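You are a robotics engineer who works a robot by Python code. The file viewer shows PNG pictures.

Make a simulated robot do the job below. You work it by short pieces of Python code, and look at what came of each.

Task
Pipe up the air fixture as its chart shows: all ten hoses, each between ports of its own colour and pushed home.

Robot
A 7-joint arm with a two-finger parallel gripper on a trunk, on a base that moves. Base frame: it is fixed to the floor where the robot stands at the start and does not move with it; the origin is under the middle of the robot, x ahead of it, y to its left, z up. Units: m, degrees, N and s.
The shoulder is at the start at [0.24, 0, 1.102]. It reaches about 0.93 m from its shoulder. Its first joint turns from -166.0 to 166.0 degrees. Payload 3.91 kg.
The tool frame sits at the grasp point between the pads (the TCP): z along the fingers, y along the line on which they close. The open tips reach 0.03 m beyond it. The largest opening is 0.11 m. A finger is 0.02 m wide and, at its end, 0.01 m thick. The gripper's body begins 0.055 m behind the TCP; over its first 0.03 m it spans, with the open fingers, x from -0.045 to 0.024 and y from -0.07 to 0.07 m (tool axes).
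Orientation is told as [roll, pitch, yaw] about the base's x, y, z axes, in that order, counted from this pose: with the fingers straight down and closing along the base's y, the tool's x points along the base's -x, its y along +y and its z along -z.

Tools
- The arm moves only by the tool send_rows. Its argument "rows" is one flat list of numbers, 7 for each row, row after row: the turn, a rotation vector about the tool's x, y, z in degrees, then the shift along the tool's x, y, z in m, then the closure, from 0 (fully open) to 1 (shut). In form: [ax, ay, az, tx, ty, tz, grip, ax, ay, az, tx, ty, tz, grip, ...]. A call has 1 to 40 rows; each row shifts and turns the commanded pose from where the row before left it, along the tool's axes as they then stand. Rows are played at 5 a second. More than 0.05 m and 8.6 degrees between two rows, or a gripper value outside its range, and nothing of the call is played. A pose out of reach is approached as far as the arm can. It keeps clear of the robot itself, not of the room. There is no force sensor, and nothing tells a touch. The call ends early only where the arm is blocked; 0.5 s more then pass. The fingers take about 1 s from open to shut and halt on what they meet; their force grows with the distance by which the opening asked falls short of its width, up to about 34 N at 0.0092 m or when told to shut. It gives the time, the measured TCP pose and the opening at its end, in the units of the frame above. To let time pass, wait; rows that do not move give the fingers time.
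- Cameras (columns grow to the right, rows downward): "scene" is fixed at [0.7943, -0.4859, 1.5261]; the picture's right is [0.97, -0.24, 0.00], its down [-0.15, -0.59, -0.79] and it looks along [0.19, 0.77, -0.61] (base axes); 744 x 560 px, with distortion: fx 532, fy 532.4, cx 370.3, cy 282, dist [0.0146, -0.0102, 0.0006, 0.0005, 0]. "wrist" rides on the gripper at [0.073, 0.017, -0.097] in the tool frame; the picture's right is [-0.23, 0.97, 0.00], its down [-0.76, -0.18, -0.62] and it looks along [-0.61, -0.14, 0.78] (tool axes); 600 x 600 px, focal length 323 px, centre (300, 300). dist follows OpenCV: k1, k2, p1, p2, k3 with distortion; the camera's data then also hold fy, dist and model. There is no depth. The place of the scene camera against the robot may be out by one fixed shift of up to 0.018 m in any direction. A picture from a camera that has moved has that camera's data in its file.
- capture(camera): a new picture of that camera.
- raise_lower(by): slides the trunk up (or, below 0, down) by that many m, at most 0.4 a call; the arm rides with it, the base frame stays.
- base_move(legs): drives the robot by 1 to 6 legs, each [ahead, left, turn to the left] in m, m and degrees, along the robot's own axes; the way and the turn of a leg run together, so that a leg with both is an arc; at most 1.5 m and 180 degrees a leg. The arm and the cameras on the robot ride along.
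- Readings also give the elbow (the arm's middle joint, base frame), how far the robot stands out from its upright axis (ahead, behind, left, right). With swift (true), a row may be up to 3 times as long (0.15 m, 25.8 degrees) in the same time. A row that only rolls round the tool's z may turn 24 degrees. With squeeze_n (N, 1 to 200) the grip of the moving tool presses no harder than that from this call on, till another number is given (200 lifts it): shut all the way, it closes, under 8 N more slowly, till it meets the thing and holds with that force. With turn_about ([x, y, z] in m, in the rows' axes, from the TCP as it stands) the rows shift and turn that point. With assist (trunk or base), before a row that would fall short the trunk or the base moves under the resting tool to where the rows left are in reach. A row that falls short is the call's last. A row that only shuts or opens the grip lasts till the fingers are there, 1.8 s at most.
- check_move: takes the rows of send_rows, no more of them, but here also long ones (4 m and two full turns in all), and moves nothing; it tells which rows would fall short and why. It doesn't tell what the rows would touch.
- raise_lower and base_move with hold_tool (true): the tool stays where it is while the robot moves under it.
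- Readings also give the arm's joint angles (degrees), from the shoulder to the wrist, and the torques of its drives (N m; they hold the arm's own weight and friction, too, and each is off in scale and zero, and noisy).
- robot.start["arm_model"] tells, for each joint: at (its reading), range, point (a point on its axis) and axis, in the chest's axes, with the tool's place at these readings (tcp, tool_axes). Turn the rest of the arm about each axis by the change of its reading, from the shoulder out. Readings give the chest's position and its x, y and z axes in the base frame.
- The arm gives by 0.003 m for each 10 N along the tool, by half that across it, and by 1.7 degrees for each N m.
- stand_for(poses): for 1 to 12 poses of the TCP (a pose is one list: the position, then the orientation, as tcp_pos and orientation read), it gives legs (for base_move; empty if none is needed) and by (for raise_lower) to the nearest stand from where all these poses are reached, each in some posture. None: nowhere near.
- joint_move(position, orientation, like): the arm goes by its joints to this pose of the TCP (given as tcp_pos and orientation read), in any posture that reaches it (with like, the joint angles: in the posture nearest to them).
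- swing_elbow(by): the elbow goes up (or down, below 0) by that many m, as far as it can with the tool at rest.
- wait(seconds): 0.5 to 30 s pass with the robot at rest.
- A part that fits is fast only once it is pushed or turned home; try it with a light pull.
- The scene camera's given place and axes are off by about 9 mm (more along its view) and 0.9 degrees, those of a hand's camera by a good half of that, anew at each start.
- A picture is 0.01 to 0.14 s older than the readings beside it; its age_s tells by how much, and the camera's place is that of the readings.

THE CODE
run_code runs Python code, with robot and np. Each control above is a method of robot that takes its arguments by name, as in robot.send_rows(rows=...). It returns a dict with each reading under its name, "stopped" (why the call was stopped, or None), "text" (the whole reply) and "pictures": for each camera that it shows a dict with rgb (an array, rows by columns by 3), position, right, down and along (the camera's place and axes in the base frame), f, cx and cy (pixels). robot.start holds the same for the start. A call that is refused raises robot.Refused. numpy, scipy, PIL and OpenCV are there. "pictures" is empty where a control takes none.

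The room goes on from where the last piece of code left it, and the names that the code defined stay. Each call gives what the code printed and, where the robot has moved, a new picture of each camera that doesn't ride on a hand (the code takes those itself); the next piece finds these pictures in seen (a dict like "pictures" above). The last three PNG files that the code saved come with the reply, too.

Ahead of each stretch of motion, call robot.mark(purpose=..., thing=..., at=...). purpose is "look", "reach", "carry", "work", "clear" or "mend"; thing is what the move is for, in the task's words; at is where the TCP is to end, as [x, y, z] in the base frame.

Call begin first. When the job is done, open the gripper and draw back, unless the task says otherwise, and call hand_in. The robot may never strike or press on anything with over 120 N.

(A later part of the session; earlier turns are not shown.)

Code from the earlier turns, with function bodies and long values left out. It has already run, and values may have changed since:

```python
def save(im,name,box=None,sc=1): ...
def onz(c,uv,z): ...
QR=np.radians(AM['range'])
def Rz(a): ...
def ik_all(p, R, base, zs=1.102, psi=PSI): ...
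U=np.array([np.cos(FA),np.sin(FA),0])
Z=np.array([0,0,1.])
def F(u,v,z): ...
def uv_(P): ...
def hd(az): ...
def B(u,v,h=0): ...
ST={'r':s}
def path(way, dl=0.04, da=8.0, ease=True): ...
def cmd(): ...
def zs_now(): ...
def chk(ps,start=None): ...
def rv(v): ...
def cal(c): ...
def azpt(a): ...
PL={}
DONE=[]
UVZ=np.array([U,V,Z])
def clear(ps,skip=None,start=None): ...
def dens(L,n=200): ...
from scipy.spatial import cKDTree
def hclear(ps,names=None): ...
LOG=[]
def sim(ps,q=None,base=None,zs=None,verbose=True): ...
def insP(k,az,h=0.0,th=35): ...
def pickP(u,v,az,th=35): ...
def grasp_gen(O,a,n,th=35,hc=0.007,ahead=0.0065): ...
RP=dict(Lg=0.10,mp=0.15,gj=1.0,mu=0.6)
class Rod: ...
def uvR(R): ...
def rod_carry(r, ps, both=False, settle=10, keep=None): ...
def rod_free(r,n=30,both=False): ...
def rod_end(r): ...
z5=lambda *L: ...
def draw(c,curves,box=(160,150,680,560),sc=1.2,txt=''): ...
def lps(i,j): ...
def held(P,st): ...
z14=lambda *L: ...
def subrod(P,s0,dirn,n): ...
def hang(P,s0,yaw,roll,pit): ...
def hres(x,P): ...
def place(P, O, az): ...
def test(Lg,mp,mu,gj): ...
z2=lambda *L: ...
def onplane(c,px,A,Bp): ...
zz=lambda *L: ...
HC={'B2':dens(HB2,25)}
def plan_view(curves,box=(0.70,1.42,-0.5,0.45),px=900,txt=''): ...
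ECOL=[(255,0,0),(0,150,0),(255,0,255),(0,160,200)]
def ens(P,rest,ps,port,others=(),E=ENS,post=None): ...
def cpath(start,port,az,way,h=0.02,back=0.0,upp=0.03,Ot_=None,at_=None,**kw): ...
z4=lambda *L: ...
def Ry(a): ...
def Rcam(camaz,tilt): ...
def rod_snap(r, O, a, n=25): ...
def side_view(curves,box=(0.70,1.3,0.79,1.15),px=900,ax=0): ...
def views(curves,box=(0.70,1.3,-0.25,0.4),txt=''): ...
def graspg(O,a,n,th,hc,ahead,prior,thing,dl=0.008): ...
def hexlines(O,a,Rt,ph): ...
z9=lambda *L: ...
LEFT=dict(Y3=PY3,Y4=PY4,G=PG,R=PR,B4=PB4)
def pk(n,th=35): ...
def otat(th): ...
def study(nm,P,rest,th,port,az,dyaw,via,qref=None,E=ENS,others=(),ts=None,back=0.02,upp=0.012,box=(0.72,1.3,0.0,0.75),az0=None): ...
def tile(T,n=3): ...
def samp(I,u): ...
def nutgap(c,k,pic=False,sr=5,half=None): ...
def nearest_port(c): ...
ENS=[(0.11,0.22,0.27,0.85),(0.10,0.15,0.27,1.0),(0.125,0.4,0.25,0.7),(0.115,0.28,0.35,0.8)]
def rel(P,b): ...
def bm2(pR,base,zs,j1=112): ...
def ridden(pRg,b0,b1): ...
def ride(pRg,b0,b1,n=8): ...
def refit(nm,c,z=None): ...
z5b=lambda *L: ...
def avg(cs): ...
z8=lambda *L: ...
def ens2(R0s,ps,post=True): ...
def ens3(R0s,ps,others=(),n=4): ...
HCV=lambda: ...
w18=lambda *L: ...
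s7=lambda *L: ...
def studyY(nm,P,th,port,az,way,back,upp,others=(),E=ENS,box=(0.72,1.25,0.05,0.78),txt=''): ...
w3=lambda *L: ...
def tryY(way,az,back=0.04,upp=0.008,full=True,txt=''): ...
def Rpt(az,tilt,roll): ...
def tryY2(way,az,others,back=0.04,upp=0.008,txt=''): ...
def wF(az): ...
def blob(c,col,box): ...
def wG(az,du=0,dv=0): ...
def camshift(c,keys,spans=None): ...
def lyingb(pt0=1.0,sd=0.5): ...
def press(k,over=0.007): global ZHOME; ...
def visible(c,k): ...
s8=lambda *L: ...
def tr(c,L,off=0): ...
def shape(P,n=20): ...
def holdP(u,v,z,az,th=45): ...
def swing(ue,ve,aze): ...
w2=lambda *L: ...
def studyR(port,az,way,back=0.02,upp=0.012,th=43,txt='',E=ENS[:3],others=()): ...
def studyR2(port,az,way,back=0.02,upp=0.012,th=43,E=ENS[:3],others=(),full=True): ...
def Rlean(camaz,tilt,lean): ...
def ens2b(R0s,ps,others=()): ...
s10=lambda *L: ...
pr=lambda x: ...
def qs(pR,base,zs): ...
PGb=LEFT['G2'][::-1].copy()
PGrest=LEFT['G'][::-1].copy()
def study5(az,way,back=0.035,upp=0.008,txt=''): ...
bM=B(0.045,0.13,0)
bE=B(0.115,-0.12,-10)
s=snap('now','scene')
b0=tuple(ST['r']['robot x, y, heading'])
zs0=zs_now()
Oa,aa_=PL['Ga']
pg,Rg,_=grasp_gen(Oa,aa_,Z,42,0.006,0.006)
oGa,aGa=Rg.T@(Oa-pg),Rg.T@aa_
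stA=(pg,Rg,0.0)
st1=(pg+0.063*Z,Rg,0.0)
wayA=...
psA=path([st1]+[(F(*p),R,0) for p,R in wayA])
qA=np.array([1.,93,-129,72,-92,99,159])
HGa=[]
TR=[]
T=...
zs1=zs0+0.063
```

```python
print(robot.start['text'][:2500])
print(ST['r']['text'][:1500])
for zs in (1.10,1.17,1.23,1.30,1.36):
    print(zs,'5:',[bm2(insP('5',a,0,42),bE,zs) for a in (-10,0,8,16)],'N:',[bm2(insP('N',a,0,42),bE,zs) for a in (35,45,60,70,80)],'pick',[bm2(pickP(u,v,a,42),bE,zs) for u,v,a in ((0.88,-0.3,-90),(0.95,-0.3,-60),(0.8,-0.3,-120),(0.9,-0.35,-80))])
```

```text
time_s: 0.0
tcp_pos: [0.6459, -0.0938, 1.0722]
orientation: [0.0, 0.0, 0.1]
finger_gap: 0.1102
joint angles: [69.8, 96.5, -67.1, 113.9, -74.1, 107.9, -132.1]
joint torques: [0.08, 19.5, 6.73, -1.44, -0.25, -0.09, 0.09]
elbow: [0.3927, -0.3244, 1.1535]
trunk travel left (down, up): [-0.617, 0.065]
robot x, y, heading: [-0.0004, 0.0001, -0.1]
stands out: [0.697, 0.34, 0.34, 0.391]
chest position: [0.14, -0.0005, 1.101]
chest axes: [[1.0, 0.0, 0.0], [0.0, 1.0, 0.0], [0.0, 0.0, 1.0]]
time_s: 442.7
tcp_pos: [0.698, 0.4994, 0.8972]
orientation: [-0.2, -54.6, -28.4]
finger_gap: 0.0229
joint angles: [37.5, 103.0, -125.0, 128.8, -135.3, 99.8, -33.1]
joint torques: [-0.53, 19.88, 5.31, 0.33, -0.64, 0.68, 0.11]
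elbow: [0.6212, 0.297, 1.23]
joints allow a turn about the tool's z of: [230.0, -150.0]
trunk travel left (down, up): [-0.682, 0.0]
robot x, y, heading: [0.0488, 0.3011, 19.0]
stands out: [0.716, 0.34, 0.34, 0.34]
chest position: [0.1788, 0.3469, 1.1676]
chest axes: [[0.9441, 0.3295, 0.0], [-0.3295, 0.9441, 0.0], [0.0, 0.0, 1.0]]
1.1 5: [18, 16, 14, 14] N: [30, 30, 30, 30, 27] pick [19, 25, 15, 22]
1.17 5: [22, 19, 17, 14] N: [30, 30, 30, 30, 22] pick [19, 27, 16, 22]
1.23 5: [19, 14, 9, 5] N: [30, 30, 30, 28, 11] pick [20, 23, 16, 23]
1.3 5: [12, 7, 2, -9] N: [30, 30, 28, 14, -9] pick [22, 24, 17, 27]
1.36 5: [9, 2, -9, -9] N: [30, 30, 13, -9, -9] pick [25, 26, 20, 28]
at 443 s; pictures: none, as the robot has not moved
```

```python
b00=B(0,0,0)
for z in (1.24,1.28):
  for cz,t,ln in ((165,38,0),(180,45,8),(150,35,5)):
    print('z',z,'camaz',cz,'tilt',t)
    for du in (0.72,0.66,0.60,0.54,0.48):
        print('  ',du,[bm2((F(du,dv,z),Rcam(cz,t)),b00,zs0) for dv in (0.35,0.3,0.25,0.2,0.15,0.1,0.05,0,-0.05,-0.1,-0.2)])
print(uv_(onz(cal(s),(67,520),0.02)), uv_(onz(cal(s),(213,385),0.0)))
print([ (np.round(uv_(np.r_[l['base'][:2],0])[:2],2).tolist(),round(l['base'][2]-16.3)) for i,l in enumerate(LOG) if i==0 or abs(np.array(l['base'])-LOG[i-1]['base']).max()>0.03 and np.linalg.norm(np.array(l['base'][:2])-LOG[i-1]['base'][:2])>0.02])
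```

```text
z 1.24 camaz 165 tilt 38
   0.72 [7, 7, 8, 9, 9, 12, 13, 16, 17, 21, 24]
   0.66 [5, 6, 6, 6, 8, 10, 11, 14, 18, 19, 25]
   0.6 [2, 2, 2, 4, 6, 7, 11, 11, 10, 11, 17]
   0.54 [-9, 0, 1, 2, 4, 5, 5, 4, 3, 5, 11]
   0.48 [-9, -9, -9, 0, 2, 3, 0, -9, -9, -9, 6]
z 1.24 camaz 180 tilt 45
   0.72 [12, 13, 14, 14, 16, 19, 21, 22, 23, 25, 30]
   0.66 [9, 10, 11, 11, 14, 15, 14, 13, 14, 16, 23]
   0.6 [6, 7, 7, 8, 11, 8, 6, 5, 6, 8, 16]
   0.54 [3, 3, 4, 5, 5, 2, -9, -9, -9, 2, 10]
   0.48 [-9, -9, 0, 2, 1, -9, -9, -9, -9, -9, 6]
z 1.24 camaz 150 tilt 35
   0.72 [3, 3, 4, 5, 5, 7, 9, 9, 13, 13, 18]
   0.66 [2, 2, 1, 2, 4, 5, 6, 10, 11, 13, 17]
   0.6 [-9, -9, 0, 1, 2, 2, 6, 7, 11, 14, 17]
   0.54 [-9, -9, -9, -9, -9, 1, 4, 7, 6, 7, 12]
   0.48 [-9, -9, -9, -9, -9, -9, 3, 1, 0, 1, 6]
z 1.28 camaz 165 tilt 38
   0.72 [5, 5, 6, 7, 7, 10, 11, 14, 14, 18, 21]
   0.66 [3, 3, 3, 3, 6, 7, 9, 11, 15, 17, 21]
   0.6 [-9, -9, 0, 1, 4, 5, 9, 11, 14, 16, 21]
   0.54 [-9, -9, -9, 0, 2, 3, 7, 9, 9, 10, 16]
   0.48 [-9, -9, -9, -9, -9, 2, 5, 4, 4, 5, 12]
z 1.28 camaz 180 tilt 45
   0.72 [10, 11, 11, 12, 14, 16, 19, 20, 23, 26, 29]
   0.66 [7, 8, 8, 9, 12, 13, 16, 18, 19, 20, 28]
   0.6 [4, 4, 5, 6, 9, 11, 11, 11, 11, 13, 21]
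   0.54 [0, 1, 2, 3, 6, 7, 5, 4, 5, 7, 15]
   0.48 [-9, -9, -9, 1, 3, 3, 1, 0, 1, 3, 11]
z 1.28 camaz 150 tilt 35
   0.72 [1, 1, 2, 3, 2, 4, 6, 7, 10, 11, 16]
   0.66 [0, -9, -9, -9, 1, 3, 4, 7, 8, 11, 15]
   0.6 [-9, -9, -9, -9, 0, 0, 4, 5, 8, 11, 15]
   0.54 [-9, -9, -9, -9, -9, -9, 2, 4, 8, 11, 15]
   0.48 [-9, -9, -9, -9, -9, -9, 0, 4, 7, 7, 9]
[0.2514 0.4381 0.02  ] [0.77   0.7459 0.    ]
[([0.32, -0.12], 0), ([0.19, -0.28], 0), ([0.37, -0.32], 0), ([0.25, 0.28], 24), ([0.13, 0.28], 3)]
at 443 s; pictures: none, as the robot has not moved
```

```python
for z in (1.32,1.36,1.40,1.44):
  for cz,t in ((180,45),(195,45)):
    print('z',z,'camaz',cz,'tilt',t)
    for du in (0.66,0.60,0.54):
        print('  ',du,[bm2((F(du,dv,z),Rcam(cz,t)),b00,zs0) for dv in (0.3,0.25,0.2,0.15,0.1,0.05,0,-0.05,-0.1,-0.2)])
def rehA(wayA,show_=True):
    psA=path([stA]+[(F(*p),R,0) for p,R in wayA]);q=sim(psA,qA,b0,zs0)[0];clear(psA[3:]);H=[];TR=[]
    for e in ENS:
        RP.update(zip(('Lg','mp','mu','gj'),e));r=Rod(LEFT['G2'],LEFT['G']);r.done=list(DONE);r.others=[];rod_free(r,3);k_=[];rod_carry(r,[stA]+psA,settle=15,keep=k_);H.append(r);TR.append(np.array(k_));K=np.array(k_);print(rod_end(r),'min v',K[:,:,1].min().round(3),'min v low',K[K[:,:,2]<1.0][:,1].min().round(3))
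    RP.update(zip(('Lg','mp','mu','gj'),ENS[0]));return psA,q,H,TR
wayA=[((0.885,0.45,0.89),Rcam(-82,-47)),((0.885,0.49,0.97),Rcam(-55,-41)),((0.88,0.53,1.04),Rcam(-5,-29)),((0.86,0.55,1.10),Rcam(55,-12)),((0.82,0.55,1.17),Rlean(115,12,6)),((0.765,0.52,1.25),Rlean(160,32,3)),((0.71,0.47,1.33),Rcam(183,43))]
psA,q1A,HGa,TR=rehA(wayA)
save(views([(r.nodes()-[0,0,0.25],c_) for r,c_ in zip(HGa,ECOL)]+HCV(),box=(0.55,1.2,0.1,0.7)),'b.png')
```

```text
z 1.32 camaz 180 tilt 45
   0.66 [5, 5, 7, 9, 11, 13, 16, 19, 22, 25]
   0.6 [2, 2, 4, 7, 9, 12, 16, 17, 19, 24]
   0.54 [-9, -9, 1, 4, 6, 11, 11, 11, 13, 18]
z 1.32 camaz 195 tilt 45
   0.66 [11, 12, 13, 16, 17, 19, 22, 24, 25, 28]
   0.6 [8, 9, 10, 13, 16, 17, 17, 19, 21, 25]
   0.54 [4, 6, 8, 11, 12, 11, 11, 13, 16, 19]
z 1.36 camaz 180 tilt 45
   0.66 [2, 3, 5, 6, 10, 11, 13, 15, 18, 21]
   0.6 [-9, 0, 2, 4, 7, 10, 13, 15, 18, 22]
   0.54 [-9, -9, -9, 2, 4, 8, 12, 15, 19, 18]
z 1.36 camaz 195 tilt 45
   0.66 [9, 9, 10, 12, 15, 16, 18, 21, 22, 24]
   0.6 [6, 6, 8, 10, 13, 15, 18, 20, 23, 24]
   0.54 [2, 4, 5, 8, 11, 14, 17, 19, 22, 19]
z 1.4 camaz 180 tilt 45
   0.66 [0, 2, 3, 3, 6, 9, 11, 13, 15, 19]
   0.6 [-9, -9, 0, 1, 4, 7, 9, 12, 15, 19]
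   0.54 [-9, -9, -9, -9, 2, 5, 9, 13, 15, 19]
z 1.4 camaz 195 tilt 45
   0.66 [5, 6, 9, 9, 11, 14, 16, 17, 19, 21]
   0.6 [3, 3, 6, 6, 9, 11, 14, 16, 19, 21]
   0.54 [0, 1, 2, 5, 7, 11, 14, 17, 20, 20]
z 1.44 camaz 180 tilt 45
   0.66 [-9, -9, -9, 2, 2, 5, 7, 10, 12, 14]
   0.6 [-9, -9, -9, -9, 0, 3, 6, 9, 12, 14]
   0.54 [-9, -9, -9, -9, -9, 2, 5, 8, 11, 16]
z 1.44 camaz 195 tilt 45
   0.66 [3, 5, 5, 7, 8, 10, 12, 14, 14, 17]
   0.6 [0, 1, 2, 5, 7, 9, 11, 14, 15, 17]
   0.54 [-9, -9, 0, 1, 4, 7, 10, 13, 15, 18]
n 38 q [ 41. 121. -47. 122. -85. 106. -93.] margin 0 (j2 row 31) maxstep 10 arm clear 135 ('fore', 'box0', 0) elbow [0.62 0.12 1.37]
clear {'fing': (113, 'box0', 0), 'body': (153, 'box0', 0), 'cam': (250, 'R', 0), 'wrist': (197, 'box0', 0)} of 35
(array([0.816, 0.458, 0.97 ]), -121, -83) min v 0.39 min v low 0.39
(array([0.821, 0.471, 0.954]), -84, -82) min v 0.398 min v low 0.398
(array([0.815, 0.451, 0.983]), -157, -84) min v 0.379 min v low 0.38
(array([0.815, 0.456, 0.973]), -133, -83) min v 0.388 min v low 0.388
at 443 s; pictures: b.png
```

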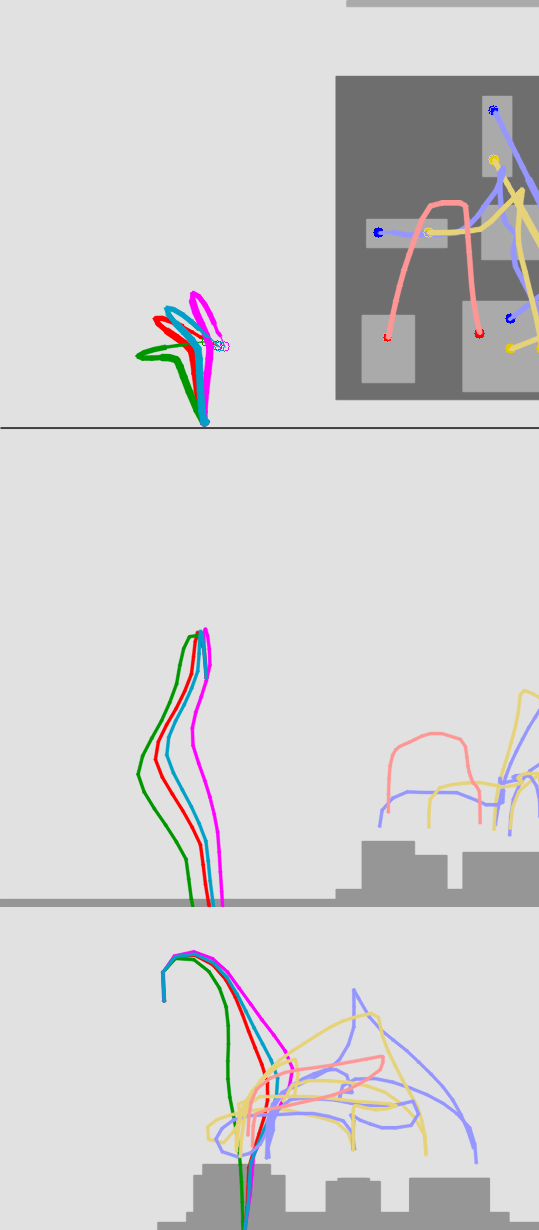

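```python
wayA=[((0.885,0.45,0.89),Rcam(-82,-47)),((0.885,0.49,0.97),Rcam(-55,-41)),((0.88,0.53,1.04),Rcam(-5,-29)),((0.86,0.545,1.10),Rcam(55,-12)),((0.82,0.54,1.165),Rlean(118,12,6)),((0.77,0.50,1.25),Rlean(168,32,3)),((0.72,0.44,1.34),Rcam(190,41)),((0.70,0.40,1.40),Rcam(194,43))]
psA,q1A,HGa,TR=rehA(wayA)
rdA=ride(psA[-1],b0,bE,10);print(uv_(rdA[-1][0]))
HGb=[]
for e,r0 in zip(ENS,HGa):
    RP.update(zip(('Lg','mp','mu','gj'),e));r=r0.copy();rod_carry(r,[psA[-1]]+rdA,settle=5);HGb.append(r);print(rod_end(r))
RP.update(zip(('Lg','mp','mu','gj'),ENS[0]))
def Rl2(camaz,tilt,lean,laz): # lean the plug's tail toward azimuth laz
    return rv(np.radians(lean)*np.cross(Z,hd(laz)))@Rcam(camaz,tilt)
print(uv_(-Rl2(180,48,10,-90)@aGa), uv_(-Rlean(180,48,10)@aGa))
def study(port,az,way,back=0.035,upp=0.008,txt='',base=None,oth=('B1','Y2','Y1','B3'),box=(0.66,1.3,-0.45,0.2)):
    ps=cpath(rdA[-1],port,az,way,Ot_=oGa,at_=aGa,back=back,upp=upp,dl=0.045);sim(ps,q1A,base=base or bE,zs=zs0);out=[];h=(ps[-1][0]-0.02*Z,ps[-1][1],0)
    for e,r0 in zip(ENS,HGb):
        RP.update(zip(('Lg','mp','mu','gj'),e));r=r0.copy();r.others=[HC[k] for k in oth];rod_carry(r,[rdA[-1]]+ps+[h],settle=8);rod_free(r,15);out.append(r);print('   ',rod_end(r),'top',r.nodes()[:,2].max().round(2))
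    RP.update(zip(('Lg','mp','mu','gj'),ENS[0]));hclear(ps,['B1','Y2','Y3','B2']);clear(ps)
    return views(HCV()+[(r.nodes(),c_) for r,c_ in zip(out,ECOL)],box=box,txt=txt),out,ps
w5=[((0.74,-0.24,1.30),Rl2(172,44,8,-90)),((0.80,-0.30,1.17),Rl2(160,44,14,-90)),((0.80,-0.26,1.07),Rl2(160,45,16,-90)),((0.77,-0.15,1.01),Rl2(168,46,14,-90)),((0.755,-0.04,0.97),Rl2(178,48,8,-90))]
I1,o1,p1=study('5',0,w5,txt='a')
w5b=[((0.76,-0.24,1.30),Rl2(165,44,8,-90)),((0.86,-0.30,1.17),Rl2(140,44,14,-70)),((0.85,-0.26,1.07),Rl2(140,45,16,-70)),((0.79,-0.15,1.02),Rl2(155,46,14,-70)),((0.755,-0.04,0.97),Rl2(175,48,8,-70))]
I2,o2,p2=study('5',0,w5b,txt='b')
save(np.hstack([I1,I2]),'a.png')
```

```text
n 41 q [  52.  116.  -32.  117.  -78.  106. -114.] margin 0 (j2 row 32) maxstep 11 arm clear 135 ('fore', 'box0', 0) elbow [0.59 0.06 1.35]
clear {'fing': (113, 'box0', 0), 'body': (153, 'box0', 0), 'cam': (250, 'R', 0), 'wrist': (197, 'box0', 0)} of 38
(array([0.809, 0.435, 1.035]), -79, -83) min v 0.383 min v low 0.383
(array([0.804, 0.461, 1.019]), -33, -82) min v 0.394 min v low 0.394
(array([0.808, 0.421, 1.05 ]), -124, -84) min v 0.372 min v low 0.373
(array([0.808, 0.431, 1.04 ]), -94, -83) min v 0.381 min v low 0.381
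[ 0.6972 -0.1234  1.4   ]
(array([0.74 , 0.006, 1.021]), 59, -82)
(array([0.692, 0.003, 1.013]), 107, -81)
(array([ 0.789, -0.042,  1.037]), -42, -84)
(array([ 0.764, -0.009,  1.024]), 26, -83)
[-0.1045 -0.1727  0.9794] [-0.2756 -0.      0.9613]
SHORT 0.006 n 19 q [  33.   66.  -98.  129. -155.   94.  -99.] margin 0 (j4 row 13) maxstep 8 arm clear 165 ('elbow', 'box0', 18) elbow [ 0.62 -0.36  1.02]
    (array([0.732, 0.011, 0.536]), -68, -83) top 0.9
    (array([0.733, 0.003, 0.526]), -65, -83) top 0.9
    (array([ 0.838, -0.252,  0.805]), -55, -3) top 0.93
    (array([ 0.796, -0.16 ,  0.805]), -53, -10) top 0.92
hose clear {'B2': (25, 'fing', 18, [0.85, 0.04, 0.89]), 'Y2': (11, 'fing', 18, [0.82, -0.03, 0.92]), 'B1': (24, 'fing', 18, [0.82, -0.05, 0.92]), 'Y3': (19, 'fing', 18, [0.82, 0.04, 0.91])}
clear {'fing': (11, '4y', 18), 'body': (69, '3y', 18), 'cam': (96, 'box2', 18), 'wrist': (131, 'box2', 18)} of 19
n 20 q [  29.   83. -105.  129. -147.   86.  -84.] margin 2 (j4 row 15) maxstep 7 arm clear 177 ('fore', '4y', 19) elbow [ 0.65 -0.36  1.11]
    (array([ 0.764, -0.164,  0.806]), -67, 0) top 0.91
    (array([ 0.76 , -0.175,  0.806]), -68, 0) top 0.91
    (array([ 0.872, -0.235,  0.805]), -45, -3) top 0.93
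    (array([ 0.912, -0.171,  0.805]), -23, -1) top 0.92
hose clear {'B2': (25, 'fing', 19, [0.85, 0.04, 0.89]), 'Y2': (11, 'fing', 19, [0.82, -0.03, 0.92]), 'B1': (24, 'fing', 19, [0.82, -0.05, 0.92]), 'Y3': (19, 'fing', 19, [0.82, 0.04, 0.91])}
clear {'fing': (11, '4y', 19), 'body': (69, '3y', 19), 'cam': (96, 'box2', 19), 'wrist': (131, 'box2', 19)} of 20
at 443 s; pictures: a.png
```

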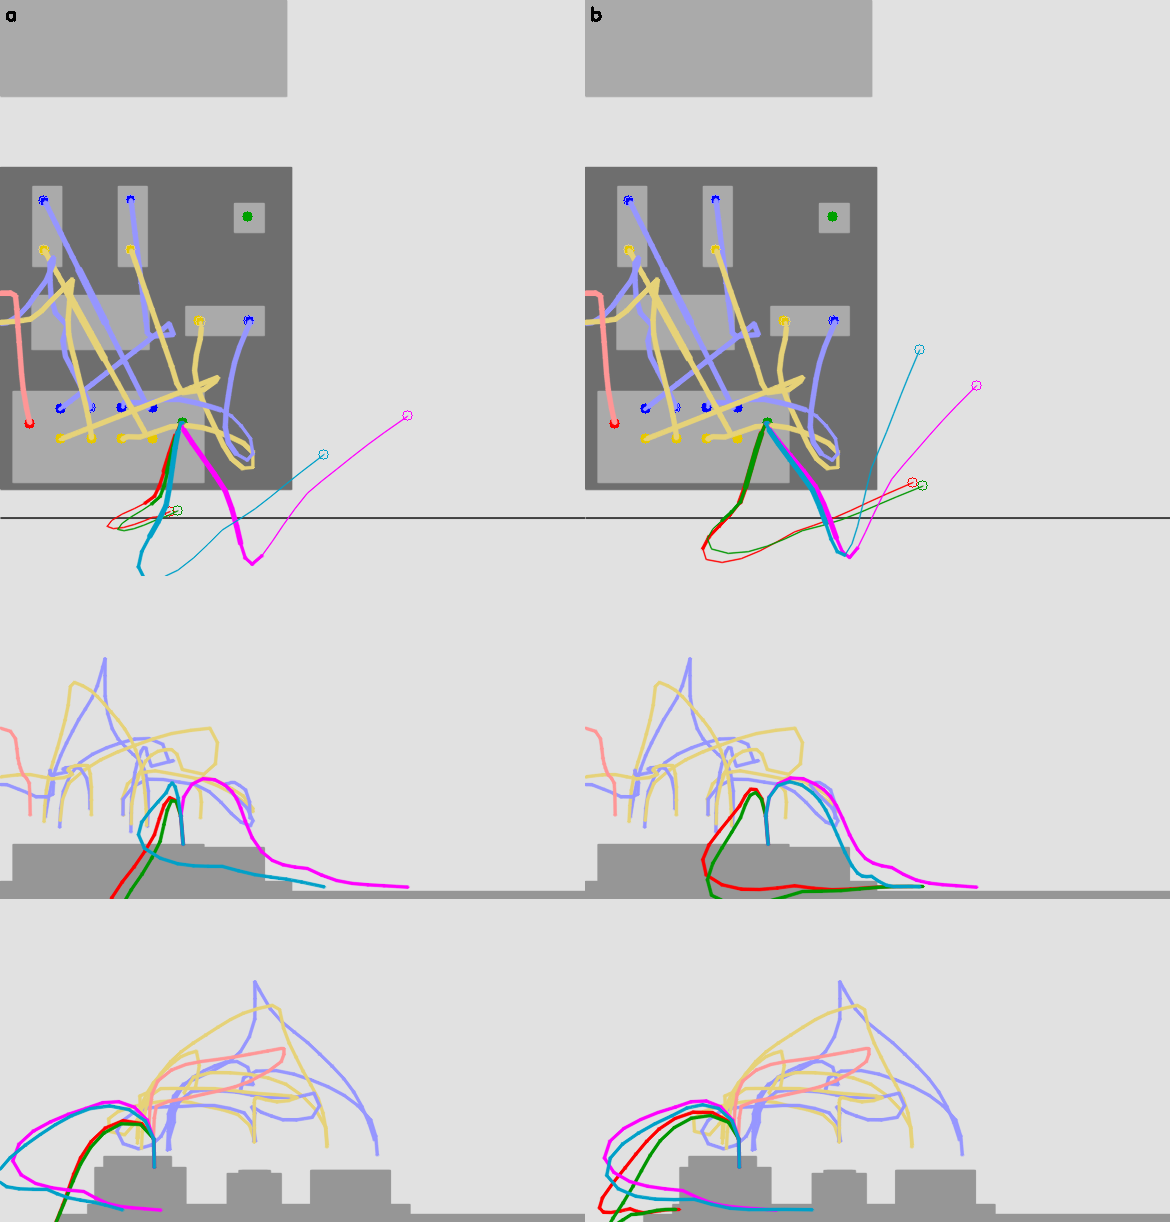

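```python
res=[]
P5=insP('5',0,0,42);P5b=insP('5',8,0,42);P5a=(P5[0]-0.04*U+0.05*Z,P5[1])
for bu in (0.13,0.17,0.21,0.25):
  for bv in (-0.05,-0.12,-0.2,-0.28,-0.36):
    for bh in (-25,-10,5,20):
        b=B(bu,bv,bh);m5=min(max(bm2(P5,b,zs0),bm2(P5b,b,zs0)),bm2(P5a,b,zs0))
        if m5<3: continue
        mN=bm2(insP('N',60,0,42),b,zs0);mp=[bm2(pickP(u,v,a,42),b,zs0) for u,v,a in ((1.18,-0.22,-30),(1.15,-0.25,-60),(1.08,-0.28,-90),(1.0,-0.25,-120))]
        res.append((min(m5,mN,*mp),bu,bv,bh,m5,mN,mp))
for r_ in sorted(res,reverse=True)[:25]: print(r_)
```

```text
(10, 0.25, -0.2, -25, 13, 30, [25, 27, 18, 10])
(10, 0.25, -0.28, -10, 15, 30, [25, 26, 18, 10])
(10, 0.25, -0.36, 5, 17, 30, [26, 26, 17, 10])
(9, 0.25, -0.36, 20, 9, 30, [25, 27, 18, 11])
(9, 0.21, -0.28, 5, 9, 30, [25, 30, 19, 10])
(9, 0.21, -0.36, 20, 13, 30, [26, 30, 19, 9])
(7, 0.21, -0.2, -10, 7, 30, [25, 30, 20, 11])
(7, 0.21, -0.28, -10, 18, 30, [27, 29, 18, 7])
(6, 0.25, -0.36, -10, 18, 30, [29, 26, 15, 6])
(6, 0.21, -0.12, -25, 6, 30, [26, 30, 22, 10])
(5, 0.25, -0.28, 5, 5, 30, [25, 26, 18, 13])
(3, 0.25, -0.2, -10, 3, 30, [24, 27, 18, 13])
(3, 0.25, -0.28, -25, 19, 30, [29, 26, 16, 3])
(3, 0.17, -0.2, 5, 3, 30, [26, 28, 16, 4])
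(2, 0.21, -0.36, 5, 20, 30, [28, 27, 16, 2])
(-9, 0.25, -0.36, -25, 20, 30, [30, -9, -9, -9])
(-9, 0.21, -0.2, -25, 17, 30, [27, 23, 9, -9])
(-9, 0.21, -0.28, -25, 22, 30, [30, -6, -9, -9])
(-9, 0.21, -0.36, -10, 21, 30, [30, 8, -9, -9])
(-9, 0.21, -0.36, -25, 23, 30, [13, -9, -9, -9])
(-9, 0.17, -0.05, -25, 4, 30, [27, 18, -9, -9])
(-9, 0.17, -0.12, -25, 11, 30, [28, 11, -9, -9])
(-9, 0.17, -0.2, -10, 11, 30, [27, 21, 4, -9])
(-9, 0.17, -0.2, -25, 21, 30, [28, -9, -9, -9])
(-9, 0.17, -0.28, 20, 7, 30, [27, 20, 0, -9])
at 443 s; pictures: none, as the robot has not moved
```

```python
bN=B(0.22,-0.28,-10)
Ob,ab_=PL['Gb'];pgb,Rgb,_=grasp_gen(Ob,ab_,Z,42,0.006,0.006);stB=(pgb,Rgb,0.0);qB=qs((pgb,Rgb),b0,zs0);print(qB)
def reh(st,q,P,Prest,way):
    ps=path([st]+[(F(*p),R,0) for p,R in way]);q=sim(ps,q,b0,zs0)[0];clear(ps[3:]);H=[];TR=[];rd_=ride(ps[-1],b0,bN,10);H2=[]
    for e in ENS:
        RP.update(zip(('Lg','mp','mu','gj'),e));r=Rod(P,Prest);r.done=list(DONE);r.others=[];rod_free(r,3);k_=[];rod_carry(r,[st]+ps,settle=15,keep=k_);H.append(r.copy());TR.append(np.array(k_));K=np.array(k_)
        k2=[];rod_carry(r,[ps[-1]]+rd_,settle=5,keep=k2);H2.append(r);K=np.vstack([K,np.array(k2)]).reshape(-1,3);d=cKDTree(np.vstack([dens(h_,80) for h_ in HC.values()])).query(K)[0].min()
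        print(rod_end(H[-1]),rod_end(r),'min d to hoses',round(d,3))
    RP.update(zip(('Lg','mp','mu','gj'),ENS[0]));return dict(ps=ps,q=q,H=H,TR=TR,rd=rd_,H2=H2)
topw=[((0.82,0.52,1.17),Rlean(125,12,6)),((0.78,0.47,1.26),Rlean(170,28,3)),((0.745,0.38,1.36),Rcam(190,33)),((0.73,0.27,1.43),Rcam(192,33))]
wayA=[((0.885,0.45,0.89),Rcam(-82,-47)),((0.885,0.49,0.97),Rcam(-55,-41)),((0.88,0.53,1.04),Rcam(-5,-29)),((0.86,0.54,1.10),Rcam(58,-12))]+topw
wayB=[((1.0,0.545,0.90),Rcam(-30,-46)),((0.95,0.54,1.0),Rcam(5,-33)),((0.885,0.535,1.085),Rcam(62,-13))]+topw
XA=reh(stA,qA,LEFT['G2'],LEFT['G'],wayA)
XB=reh(stB,qB[1],PGb,PGrest,wayB)
print(uv_(XA['rd'][-1][0]))
```

```text
(31, array([  -5.,   83., -115.,   52., -130.,   79.,  113.]))
n 43 q [  63.  113.  -30.  103.  -73.  114. -134.] margin 0 (j6 row 42) maxstep 11 arm clear 135 ('fore', 'box0', 0) elbow [0.54 0.02 1.33]
clear {'fing': (112, 'box0', 0), 'body': (153, 'box0', 0), 'cam': (249, 'R', 0), 'wrist': (197, 'box0', 0)} of 40
(array([0.84 , 0.304, 1.052]), -70, -83) (array([ 0.917, -0.372,  1.049]), -47, -84) min d to hoses 0.057
(array([0.838, 0.316, 1.039]), -39, -83) (array([ 0.911, -0.349,  1.038]), -4, -83) min d to hoses 0.049
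(array([0.838, 0.303, 1.064]), -103, -84) (array([ 0.916, -0.389,  1.061]), -93, -85) min d to hoses 0.067
(array([0.839, 0.303, 1.055]), -81, -84) (array([ 0.916, -0.379,  1.052]), -63, -84) min d to hoses 0.059
n 37 q [  63.  112.  -30.  103.  -73.  115. -134.] margin 0 (j6 row 36) maxstep 11 arm clear 134 ('fore', 'box0', 0) elbow [0.55 0.02 1.33]
clear {'fing': (113, 'box0', 0), 'body': (156, 'box0', 0), 'cam': (260, 'box0', 0), 'wrist': (201, 'box0', 0)} of 34
(array([0.759, 0.348, 1.058]), -120, -86) (array([ 0.842, -0.34 ,  1.06 ]), -127, -86) min d to hoses 0.092
(array([0.757, 0.342, 1.046]), -127, -86) (array([ 0.837, -0.344,  1.047]), -137, -86) min d to hoses 0.088
(array([0.763, 0.358, 1.067]), -113, -86) (array([ 0.848, -0.335,  1.068]), -120, -87) min d to hoses 0.09
(array([0.761, 0.352, 1.061]), -118, -86) (array([ 0.844, -0.338,  1.062]), -124, -86) min d to hoses 0.105
[ 0.8028 -0.4168  1.43  ]
at 443 s; pictures: none, as the robot has not moved
```

```python
def studyN(X,port,az,way,back=0.0,upp=0.03,txt='',oth=('B1','Y2'),box=(0.70,1.35,-0.5,0.15),n=4):
    st=X['rd'][-1];ps=cpath(st,port,az,way,Ot_=oGa,at_=aGa,back=back,upp=upp,dl=0.045);q=sim(ps,X['q'],base=bN,zs=zs0)[0];out=[];h=(ps[-1][0]-0.02*Z,ps[-1][1],0)
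    for e,r0 in list(zip(ENS,X['H2']))[:n]:
        RP.update(zip(('Lg','mp','mu','gj'),e));r=r0.copy();r.others=[HC[k] for k in oth];rod_carry(r,[st]+ps+[h],settle=8);rod_free(r,15);out.append(r);print('   ',rod_end(r),'top',r.nodes()[:,2].max().round(2))
    RP.update(zip(('Lg','mp','mu','gj'),ENS[0]));hclear(ps,['B1','Y2','B3','Y1']);clear(ps)
    return views(HCV()+[(r.nodes(),c_) for r,c_ in zip(out,ECOL)],box=box,txt=txt),out,ps,q
wN=[((0.94,-0.40,1.33),Rl2(200,36,10,-70)),((1.03,-0.34,1.19),Rl2(212,40,18,-60)),((1.04,-0.25,1.07),Rl2(225,42,18,-55)),((1.04,-0.16,0.98),Rl2(235,42,10,-50))]
IA,oA,pA,qNA=studyN(XA,'N',60,wN,txt='Ga')
IB,oB,pB,qNB=studyN(XB,'N',60,wN,txt='Gb')
save(np.hstack([IA,IB]),'a.png')
```

```text
SHORT 0.308 n 18 q [  41.   74.  -69.  100.  -88.   68. -172.] margin 0 (j7 row 10) maxstep 14 arm clear 151 ('upper', 'box0', 14) elbow [ 0.7  -0.57  1.08]
    (array([ 1.07 , -0.313,  0.806]), -116, 0) top 0.92
    (array([ 1.047, -0.314,  0.806]), -120, 0) top 0.91
    (array([ 1.077, -0.314,  0.805]), -117, -3) top 0.93
    (array([ 1.083, -0.335,  0.805]), -111, 0) top 0.92
hose clear {'Y2': (86, 'body', 17, [0.93, -0.02, 0.9]), 'B1': (44, 'body', 17, [0.94, -0.08, 0.9]), 'B3': (96, 'body', 17, [0.94, 0.01, 0.94]), 'Y1': (102, 'body', 16, [0.88, -0.04, 0.97])}
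clear {'fing': (24, 'box8', 17), 'body': (54, 'Db', 17), 'cam': (103, 'Db', 17), 'wrist': (124, 'Db', 17)} of 18
SHORT 0.293 n 18 q [  38.   69.  -83.   96.  -99.   59. -172.] margin 0 (j7 row 10) maxstep 21 arm clear 138 ('upper', 'box0', 11) elbow [ 0.71 -0.55  1.04]
    (array([ 1.017, -0.237,  0.805]), -62, -1) top 0.91
    (array([ 1.027, -0.259,  0.805]), -65, 0) top 0.91
    (array([ 1.015, -0.219,  0.805]), -60, -7) top 0.93
    (array([ 1.013, -0.229,  0.805]), -59, -1) top 0.91
hose clear {'Y2': (86, 'body', 17, [0.93, -0.02, 0.9]), 'B1': (44, 'body', 17, [0.94, -0.08, 0.9]), 'B3': (96, 'body', 17, [0.94, 0.01, 0.94]), 'Y1': (102, 'body', 16, [0.88, -0.04, 0.97])}
clear {'fing': (24, 'box8', 17), 'body': (54, 'Db', 17), 'cam': (103, 'Db', 17), 'wrist': (124, 'Db', 17)} of 18
at 443 s; pictures: a.png
```

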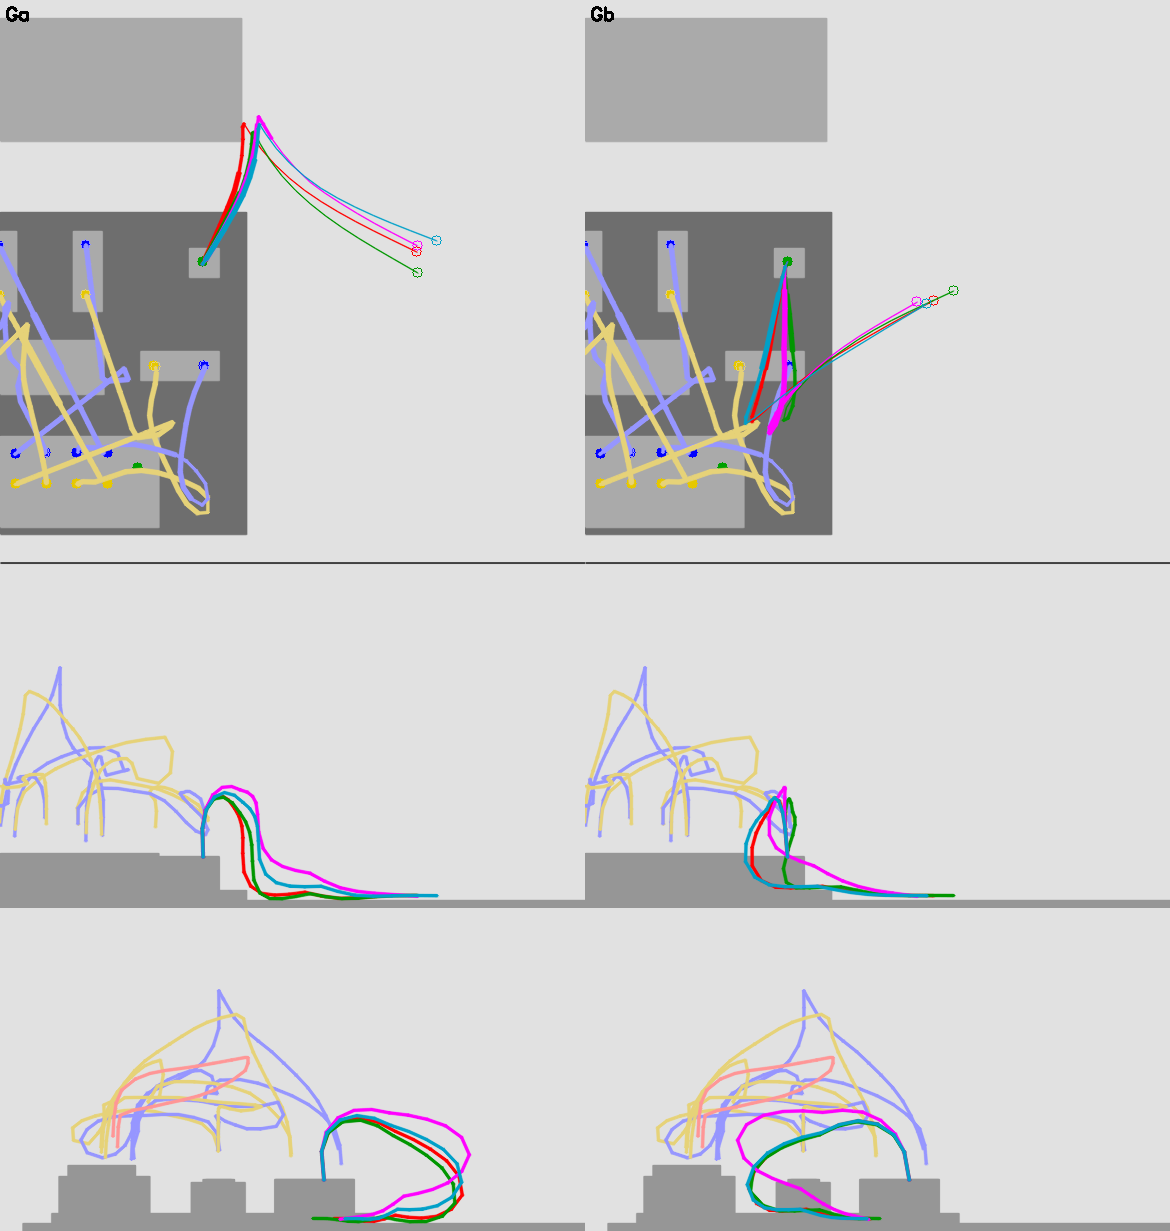

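```python
def j7s(pR,b,mn=6):
    Q,EL=ik_all(pR[0],pR[1],b,zs0)
    if not len(Q): return None
    M=np.minimum(Q-np.degrees(QR[:,0]),np.degrees(QR[:,1])-Q);m=(Q[:,2]<0)&(Q[:,5]>0)&(Q[:,1]>0)&(EL[:,2]>0.95)&(M[:,:6].min(1)>mn)&(Q[:,3]>22)&(Q[:,0]<115)
    if not m.any(): return None
    j=Q[m,6];return (int(j[j<0].min()),int(j[j<0].max())) if (j<0).all() else ((int(j.min()),int(j.max())) if (j>0).all() else ('both',int(j[j<0].max()),int(j[j>0].min())))
for bb in ((0.22,-0.28,-10),(0.21,-0.36,20),(0.25,-0.36,5),(0.21,-0.2,-15),(0.17,-0.28,5),(0.115,-0.12,-10)):
    b=B(*bb);print(bb);print('  N',[(a,j7s(insP('N',a,0,42),b)) for a in (40,50,60,75,90,110,130)]);print('  5',[(a,j7s(insP('5',a,0,42),b)) for a in (0,8)]);print('  pick',[(a,j7s(pickP(1.06,-0.31,a,42),b)) for a in (-60,-80,-100,-115,-130)])
```

```text
(0.22, -0.28, -10)
  N [(40, (-161, -85)), (50, (-171, -108)), (60, (119, 171)), (75, (94, 147)), (90, (84, 125)), (110, (73, 99)), (130, None)]
  5 [(0, (-74, -35)), (8, (-81, -39))]
  pick [(-60, (114, 142)), (-80, (133, 143)), (-100, (140, 142)), (-115, None), (-130, None)]
(0.21, -0.36, 20)
  N [(40, (-168, -93)), (50, (-171, -160)), (60, (107, 167)), (75, (91, 139)), (90, (82, 119)), (110, (71, 93)), (130, None)]
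  5 [(0, (-78, -37)), (8, (-85, -41))]
  pick [(-60, (113, 138)), (-80, (123, 139)), (-100, (130, 136)), (-115, None), (-130, None)]
(0.25, -0.36, 5)
  N [(40, (-156, -77)), (50, (-171, -85)), (60, ('both', -163, 166)), (75, (94, 154)), (90, (84, 131)), (110, (74, 106)), (130, (62, 82))]
  5 [(0, (-61, -32)), (8, (-76, -35))]
  pick [(-60, (125, 147)), (-80, (142, 149)), (-100, (149, 150)), (-115, (149, 150)), (-130, None)]
(0.21, -0.2, -15)
  N [(40, (-169, -90)), (50, (-170, -161)), (60, (104, 166)), (75, (90, 139)), (90, (81, 119)), (110, (70, 94)), (130, None)]
  5 [(0, (-77, -35)), (8, (-85, -40))]
  pick [(-60, (113, 138)), (-80, (126, 140)), (-100, (133, 138)), (-115, None), (-130, None)]
(0.17, -0.28, 5)
  N [(40, (-170, -114)), (50, (137, 171)), (60, (105, 159)), (75, (91, 133)), (90, (82, 113)), (110, (70, 82)), (130, None)]
  5 [(0, (-82, -40)), (8, (-89, -44))]
  pick [(-60, (110, 133)), (-80, (117, 133)), (-100, None), (-115, None), (-130, None)]
(0.115, -0.12, -10)
  N [(40, (136, 170)), (50, (110, 155)), (60, (98, 137)), (75, (87, 114)), (90, None), (110, None), (130, None)]
  5 [(0, (-95, -48)), (8, (-107, -53))]
  pick [(-60, (99, 120)), (-80, (85, 116)), (-100, None), (-115, None), (-130, None)]
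at 443 s; pictures: none, as the robot has not moved
```

```python
wN=[((0.93,-0.40,1.33),Rl2(198,36,10,-70)),((1.01,-0.35,1.19),Rl2(206,40,18,-70)),((1.03,-0.26,1.07),Rl2(215,42,18,-65)),((1.035,-0.165,0.98),Rl2(222,42,10,-60))]
IA,oA,pA,qNA=studyN(XA,'N',45,wN,txt='Ga 45')
def second(R0s,way,az=0,back=0.035,upp=0.008,q=None,txt='',oth=('B1','Y2','Y1','B3')):
    out=[];mx=[]
    for e,r0 in zip(ENS,R0s):
        RP.update(zip(('Lg','mp','mu','gj'),e));r=r0.copy();r.done=list(DONE)+['N'];r.others=[HC[k] for k in oth]
        O=r.nodes()[-1]@UVZ;a=r.R[-1][:,2]@UVZ;pg_,Rg_,_=grasp_gen(O,a,Z,42,0.006,0.006);st=(pg_,Rg_,0.0);Ot_,at_=Rg_.T@(O-pg_),Rg_.T@a
        ps=cpath(st,'5',az,way,Ot_=Ot_,at_=at_,back=back,upp=upp,dl=0.045);h=(ps[-1][0]-0.02*Z,ps[-1][1],0);k_=[]
        rod_carry(r,[st]+ps+[h],both=True,settle=8,keep=k_);rod_free(r,15,both=True);out.append(r);K=np.array(k_);print('   Fend',r.Fend.round(2),'top',r.nodes()[:,2].max().round(2),'max u',K[:,:,0].max().round(2))
    RP.update(zip(('Lg','mp','mu','gj'),ENS[0]));hclear(ps,['B1','Y2','B3','Y1','Y3','B2']);clear(ps[2:])
    return views(HCV()+[(r.nodes(),c_) for r,c_ in zip(out,ECOL)],box=(0.65,1.3,-0.4,0.2),txt=txt),out,ps,K
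wF=[((1.05,-0.28,0.90),Rcam(-120,-42)),((0.97,-0.25,0.98),Rcam(-140,-15)),((0.86,-0.19,1.01),Rcam(-160,15)),((0.775,-0.08,1.0),Rcam(-175,35)),((0.755,-0.015,0.96),Rcam(180,42))]
IF,oF,pF,KF=second(oA,wF,txt='flipped')
wU=[((1.07,-0.27,0.91),Rcam(-100,-45)),((1.06,-0.22,1.02),Rcam(-50,-35)),((1.02,-0.15,1.11),Rcam(20,-20)),((0.95,-0.09,1.14),Rcam(90,0)),((0.85,-0.04,1.11),Rcam(145,22)),((0.775,-0.01,1.03),Rcam(172,36)),((0.755,-0.005,0.96),Rcam(180,42))]
IU,oU,pU,KU=second(oA,wU,txt='unflipped')
save(np.hstack([IA[:1125],IF[:1125],IU[:1125]]) if IA.shape[0]>=1125 and IF.shape[0]>=1125 else np.hstack([IF,IU]),'a.png')
```

```text
n 18 q [  25.   60.  -81.   99. -129.   62. -165.] margin 2 (j6 row 0) maxstep 6 arm clear 127 ('upper', 'box0', 17) elbow [ 0.73 -0.47  0.99]
    (array([ 1.052, -0.318,  0.806]), -120, 0) top 0.92
    (array([ 1.028, -0.317,  0.806]), -125, 0) top 0.91
    (array([ 1.056, -0.318,  0.805]), -122, -3) top 0.93
    (array([ 1.061, -0.341,  0.805]), -115, 0) top 0.92
hose clear {'Y2': (65, 'body', 17, [0.93, -0.02, 0.9]), 'B1': (28, 'body', 17, [0.94, -0.07, 0.91]), 'B3': (79, 'body', 17, [0.94, 0.01, 0.94]), 'Y1': (81, 'body', 17, [0.88, -0.04, 0.97])}
clear {'fing': (24, 'box8', 17), 'body': (47, 'Db', 17), 'cam': (75, 'Db', 17), 'wrist': (107, 'Db', 17)} of 18
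   Fend [ 0.15 -0.08  4.13] top 1.02 max u 1.21
   Fend [ 0.16 -0.17  4.17] top 0.94 max u 1.2
   Fend [ 0.21 -0.13  3.91] top 1.04 max u 1.21
   Fend [ 0.15 -0.1   4.03] top 1.03 max u 1.21
hose clear {'B2': (25, 'fing', 18, [0.85, 0.04, 0.89]), 'Y2': (11, 'fing', 18, [0.82, -0.03, 0.92]), 'B1': (24, 'fing', 18, [0.82, -0.05, 0.92]), 'B3': (87, 'body', 18, [0.86, 0.11, 0.94]), 'Y1': (46, 'body', 18, [0.83, 0.08, 0.95]), 'Y3': (19, 'fing', 18, [0.82, 0.04, 0.91])}
clear {'fing': (11, '4y', 16), 'body': (69, '3y', 16), 'cam': (96, 'box2', 16), 'wrist': (131, 'box2', 16)} of 17
   Fend [-0.33  0.15  4.15] top 0.94 max u 1.21
   Fend [-0.3   0.03  4.22] top 0.94 max u 1.2
   Fend [-0.08  0.04  3.89] top 0.96 max u 1.22
   Fend [-0.13  0.04  3.94] top 0.93 max u 1.21
hose clear {'B2': (25, 'fing', 42, [0.85, 0.04, 0.89]), 'Y2': (11, 'fing', 42, [0.82, -0.03, 0.92]), 'B1': (24, 'fing', 42, [0.82, -0.05, 0.92]), 'B3': (87, 'body', 42, [0.86, 0.11, 0.94]), 'Y1': (46, 'body', 42, [0.83, 0.08, 0.95]), 'Y3': (19, 'fing', 42, [0.82, 0.04, 0.91])}
clear {'fing': (11, '4y', 40), 'body': (69, '3y', 40), 'cam': (96, 'box2', 40), 'wrist': (131, 'box2', 40)} of 41
at 443 s; pictures: a.png
```

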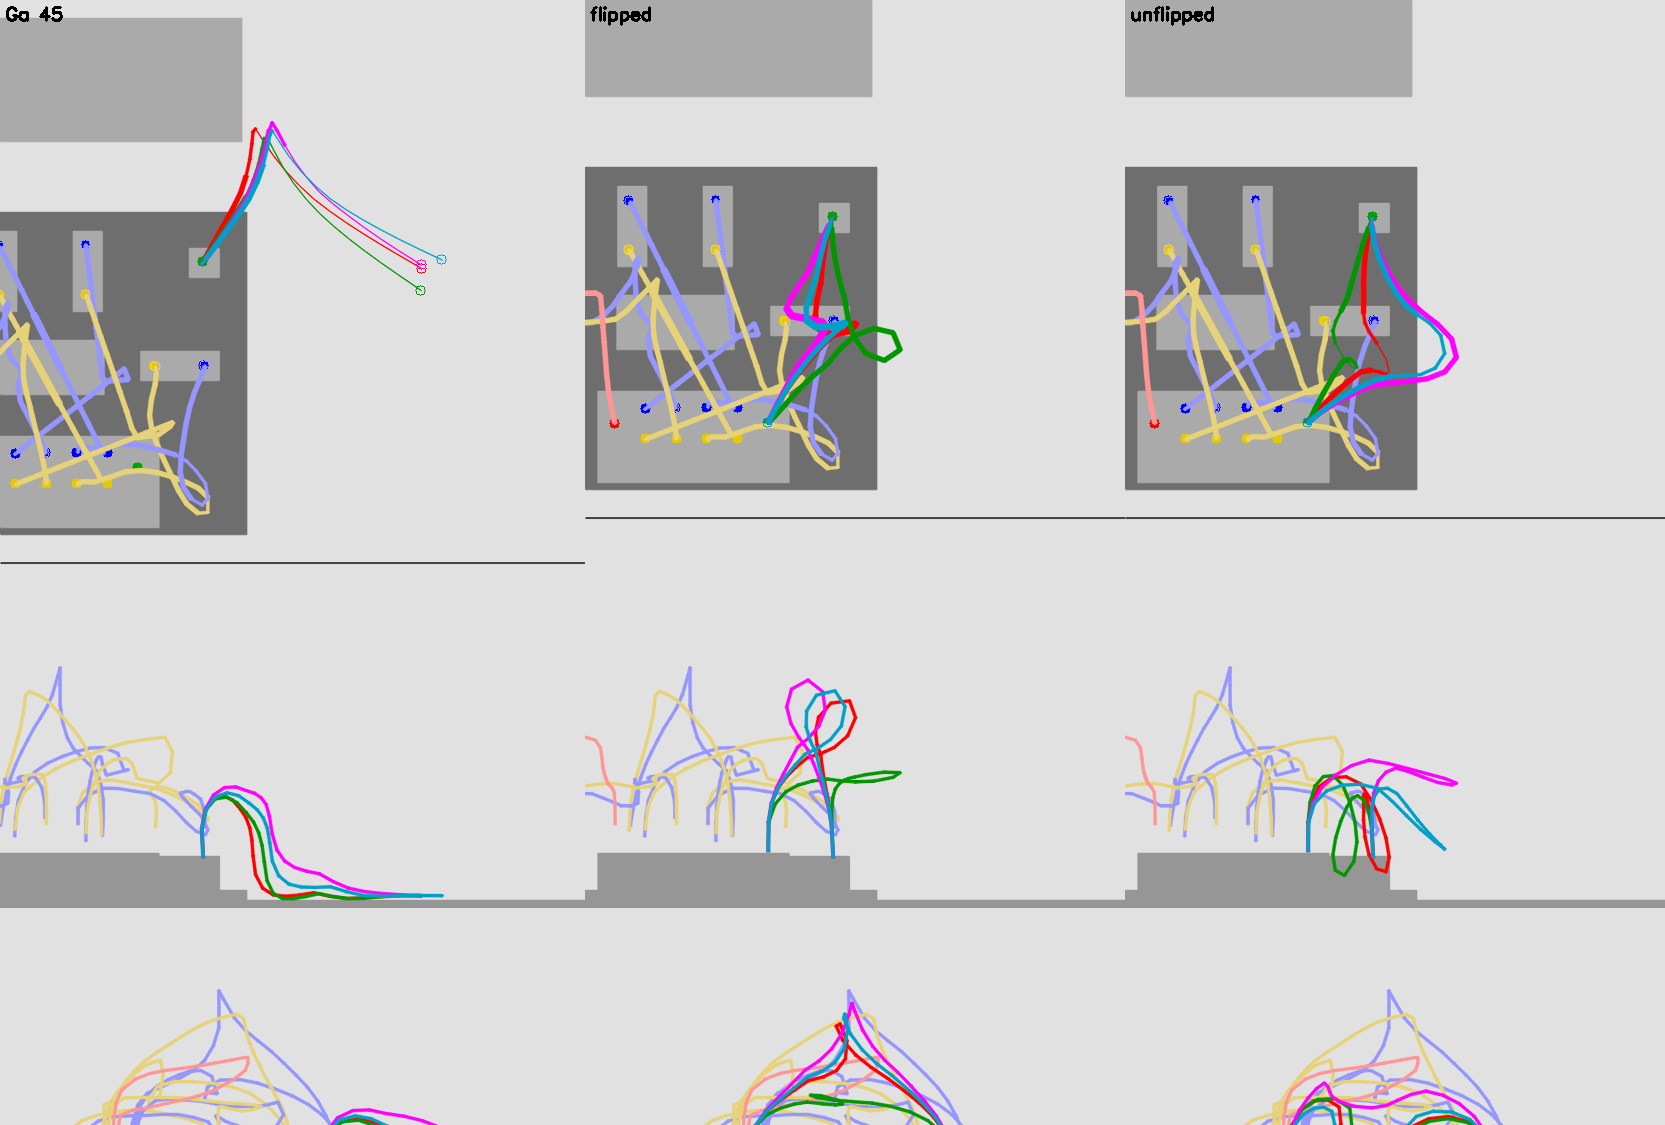

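```python
def mg(pR,b,sign=0):
    Q,EL=ik_all(pR[0],pR[1],b,zs0)
    if not len(Q): return -9
    m=(Q[:,2]<0)&(Q[:,5]>0)&(Q[:,1]>0)&(EL[:,2]>0.95)
    if sign: m&=Q[:,6]*sign>0
    if not m.any(): return -9
    Q=Q[m];M=np.minimum(Q-np.degrees(QR[:,0]),np.degrees(QR[:,1])-Q);M[:,3]=np.minimum(M[:,3],Q[:,3]-20);M[:,0]=np.minimum(M[:,0],120-Q[:,0]);return int(M.min(1).max())
res=[]
for bu in (0.24,0.27,0.30,0.33):
  for bv in (-0.24,-0.28,-0.32):
    for bh in (-30,-20,-10,0):
        b=B(bu,bv,bh);m5=[mg(P5,b),mg(P5a,b),mg((F(0.775,-0.01,1.03),Rcam(172,36)),b)]
        mN=mg(insP('N',45,0,42),b,-1);mp=[mg(pickP(u,v,a,42),b,1) for u,v,a in ((1.12,-0.33,-95),(1.08,-0.32,-110),(1.05,-0.32,-122),(1.02,-0.3,-130))]
        res.append((min(*m5,mN,*mp[:3]),bu,bv,bh,m5,mN,mp))
for r_ in sorted(res,reverse=True)[:14]: print(r_)
```

```text
(11, 0.27, -0.32, 0, [18, 13, 13], 34, [18, 14, 11, 4])
(10, 0.27, -0.28, -10, [19, 13, 13], 35, [18, 14, 10, 4])
(9, 0.3, -0.24, -20, [18, 12, 13], 32, [18, 13, 9, 1])
(9, 0.3, -0.24, -30, [22, 17, 14], 33, [17, 12, 9, 4])
(9, 0.3, -0.32, -20, [23, 18, 13], 30, [15, 11, 9, 1])
(9, 0.27, -0.24, -20, [20, 14, 14], 35, [18, 13, 9, 7])
(9, 0.27, -0.28, -20, [22, 18, 14], 35, [16, 11, 9, 7])
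(9, 0.27, -0.32, -10, [22, 17, 14], 34, [17, 12, 9, 4])
(9, 0.24, -0.24, -10, [16, 9, 12], 31, [18, 12, 10, 9])
(9, 0.24, -0.28, 0, [15, 9, 11], 32, [19, 14, 10, 9])
(8, 0.3, -0.28, -20, [22, 17, 13], 31, [16, 13, 8, 1])
(8, 0.3, -0.28, -30, [23, 18, 14], 33, [15, 9, 8, 5])
(7, 0.33, -0.32, -30, [24, 19, 12], 29, [14, 9, 7, 0])
(7, 0.27, -0.24, -10, [13, 7, 9], 34, [18, 14, 12, 5])
at 443 s; pictures: none, as the robot has not moved
```

```python
bN=B(0.27,-0.30,-6)
p0,R0c,g0=cmd();zt=R0c[:,2]
pre=(pg+0.02*Z,Rg,0.022)
def swingroll(Ra,Rb,t,extra=0):
    za,zb=Ra[:,2],Rb[:,2];ax=np.cross(za,zb);an=np.arctan2(np.linalg.norm(ax),za@zb);ax=ax/np.linalg.norm(ax)
    Rm=rv(ax*an)@Ra;M=Rm.T@Rb;ro=np.arctan2(M[1,0],M[0,0])+2*np.pi*extra
    return rv(ax*an*t)@Ra@Rz(ro*t),np.degrees(ro)
print(swingroll(R0c,Rg,0.5)[1])
ex=0 if swingroll(R0c,Rg,0.5)[1]>0 else 1
SR=lambda t:swingroll(R0c,Rg,t,ex)[0]
ps=path([cmd(),(p0-0.02*zt,R0c,g0),(p0-0.045*zt+0.003*Z,R0c,g0),(F(0.785,0.355,0.955),SR(0.12),0.022),(F(0.815,0.41,0.965),SR(0.38),0.022),(F(0.855,0.44,0.945),SR(0.66),0.022),(F(0.88,0.44,0.895),SR(0.9),0.022),pre])
sim(ps);clear(ps);clear(ps[3:]);hclear(ps,['R','B4','Y4']);hclear(ps[3:],['R','B4','Y4']);print(chk(ps));print([round(float(uv_(p[0])[2]),3) for p in ps])
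```

```text
-153.42276584709757
n 29 q [   8.   84. -111.   74. -110.  113.  156.] margin 0 (j6 row 19) maxstep 8 arm clear 134 ('fore', 'box0', 28) elbow [0.73 0.29 1.12]
clear {'fing': (7, 'R', 0), 'body': (50, 'box0', 28), 'cam': (83, 'box0', 0), 'wrist': (90, 'box0', 28)} of 29
clear {'fing': (18, 'box0', 25), 'body': (50, 'box0', 25), 'cam': (132, 'box0', 0), 'wrist': (90, 'box0', 25)} of 26
hose clear {'B4': (109, 'fing', 0, [0.94, 0.28, 0.89]), 'Y4': (127, 'fing', 0, [0.94, 0.22, 0.9]), 'R': (14, 'fing', 0, [0.82, 0.27, 0.9])}
hose clear {'B4': (138, 'fing', 25, [0.94, 0.28, 0.88]), 'Y4': (170, 'fing', 0, [0.94, 0.22, 0.91]), 'R': (61, 'fing', 0, [0.83, 0.27, 0.93])}
every row is in reach
[0.908, 0.933, 0.946, 0.952, 0.955, 0.957, 0.959, 0.961, 0.963, 0.964, 0.965, 0.965, 0.964, 0.963, 0.96, 0.958, 0.954, 0.951, 0.947, 0.943, 0.937, 0.931, 0.923, 0.914, 0.904, 0.893, 0.877, 0.857, 0.846]
at 443 s; pictures: scene
```

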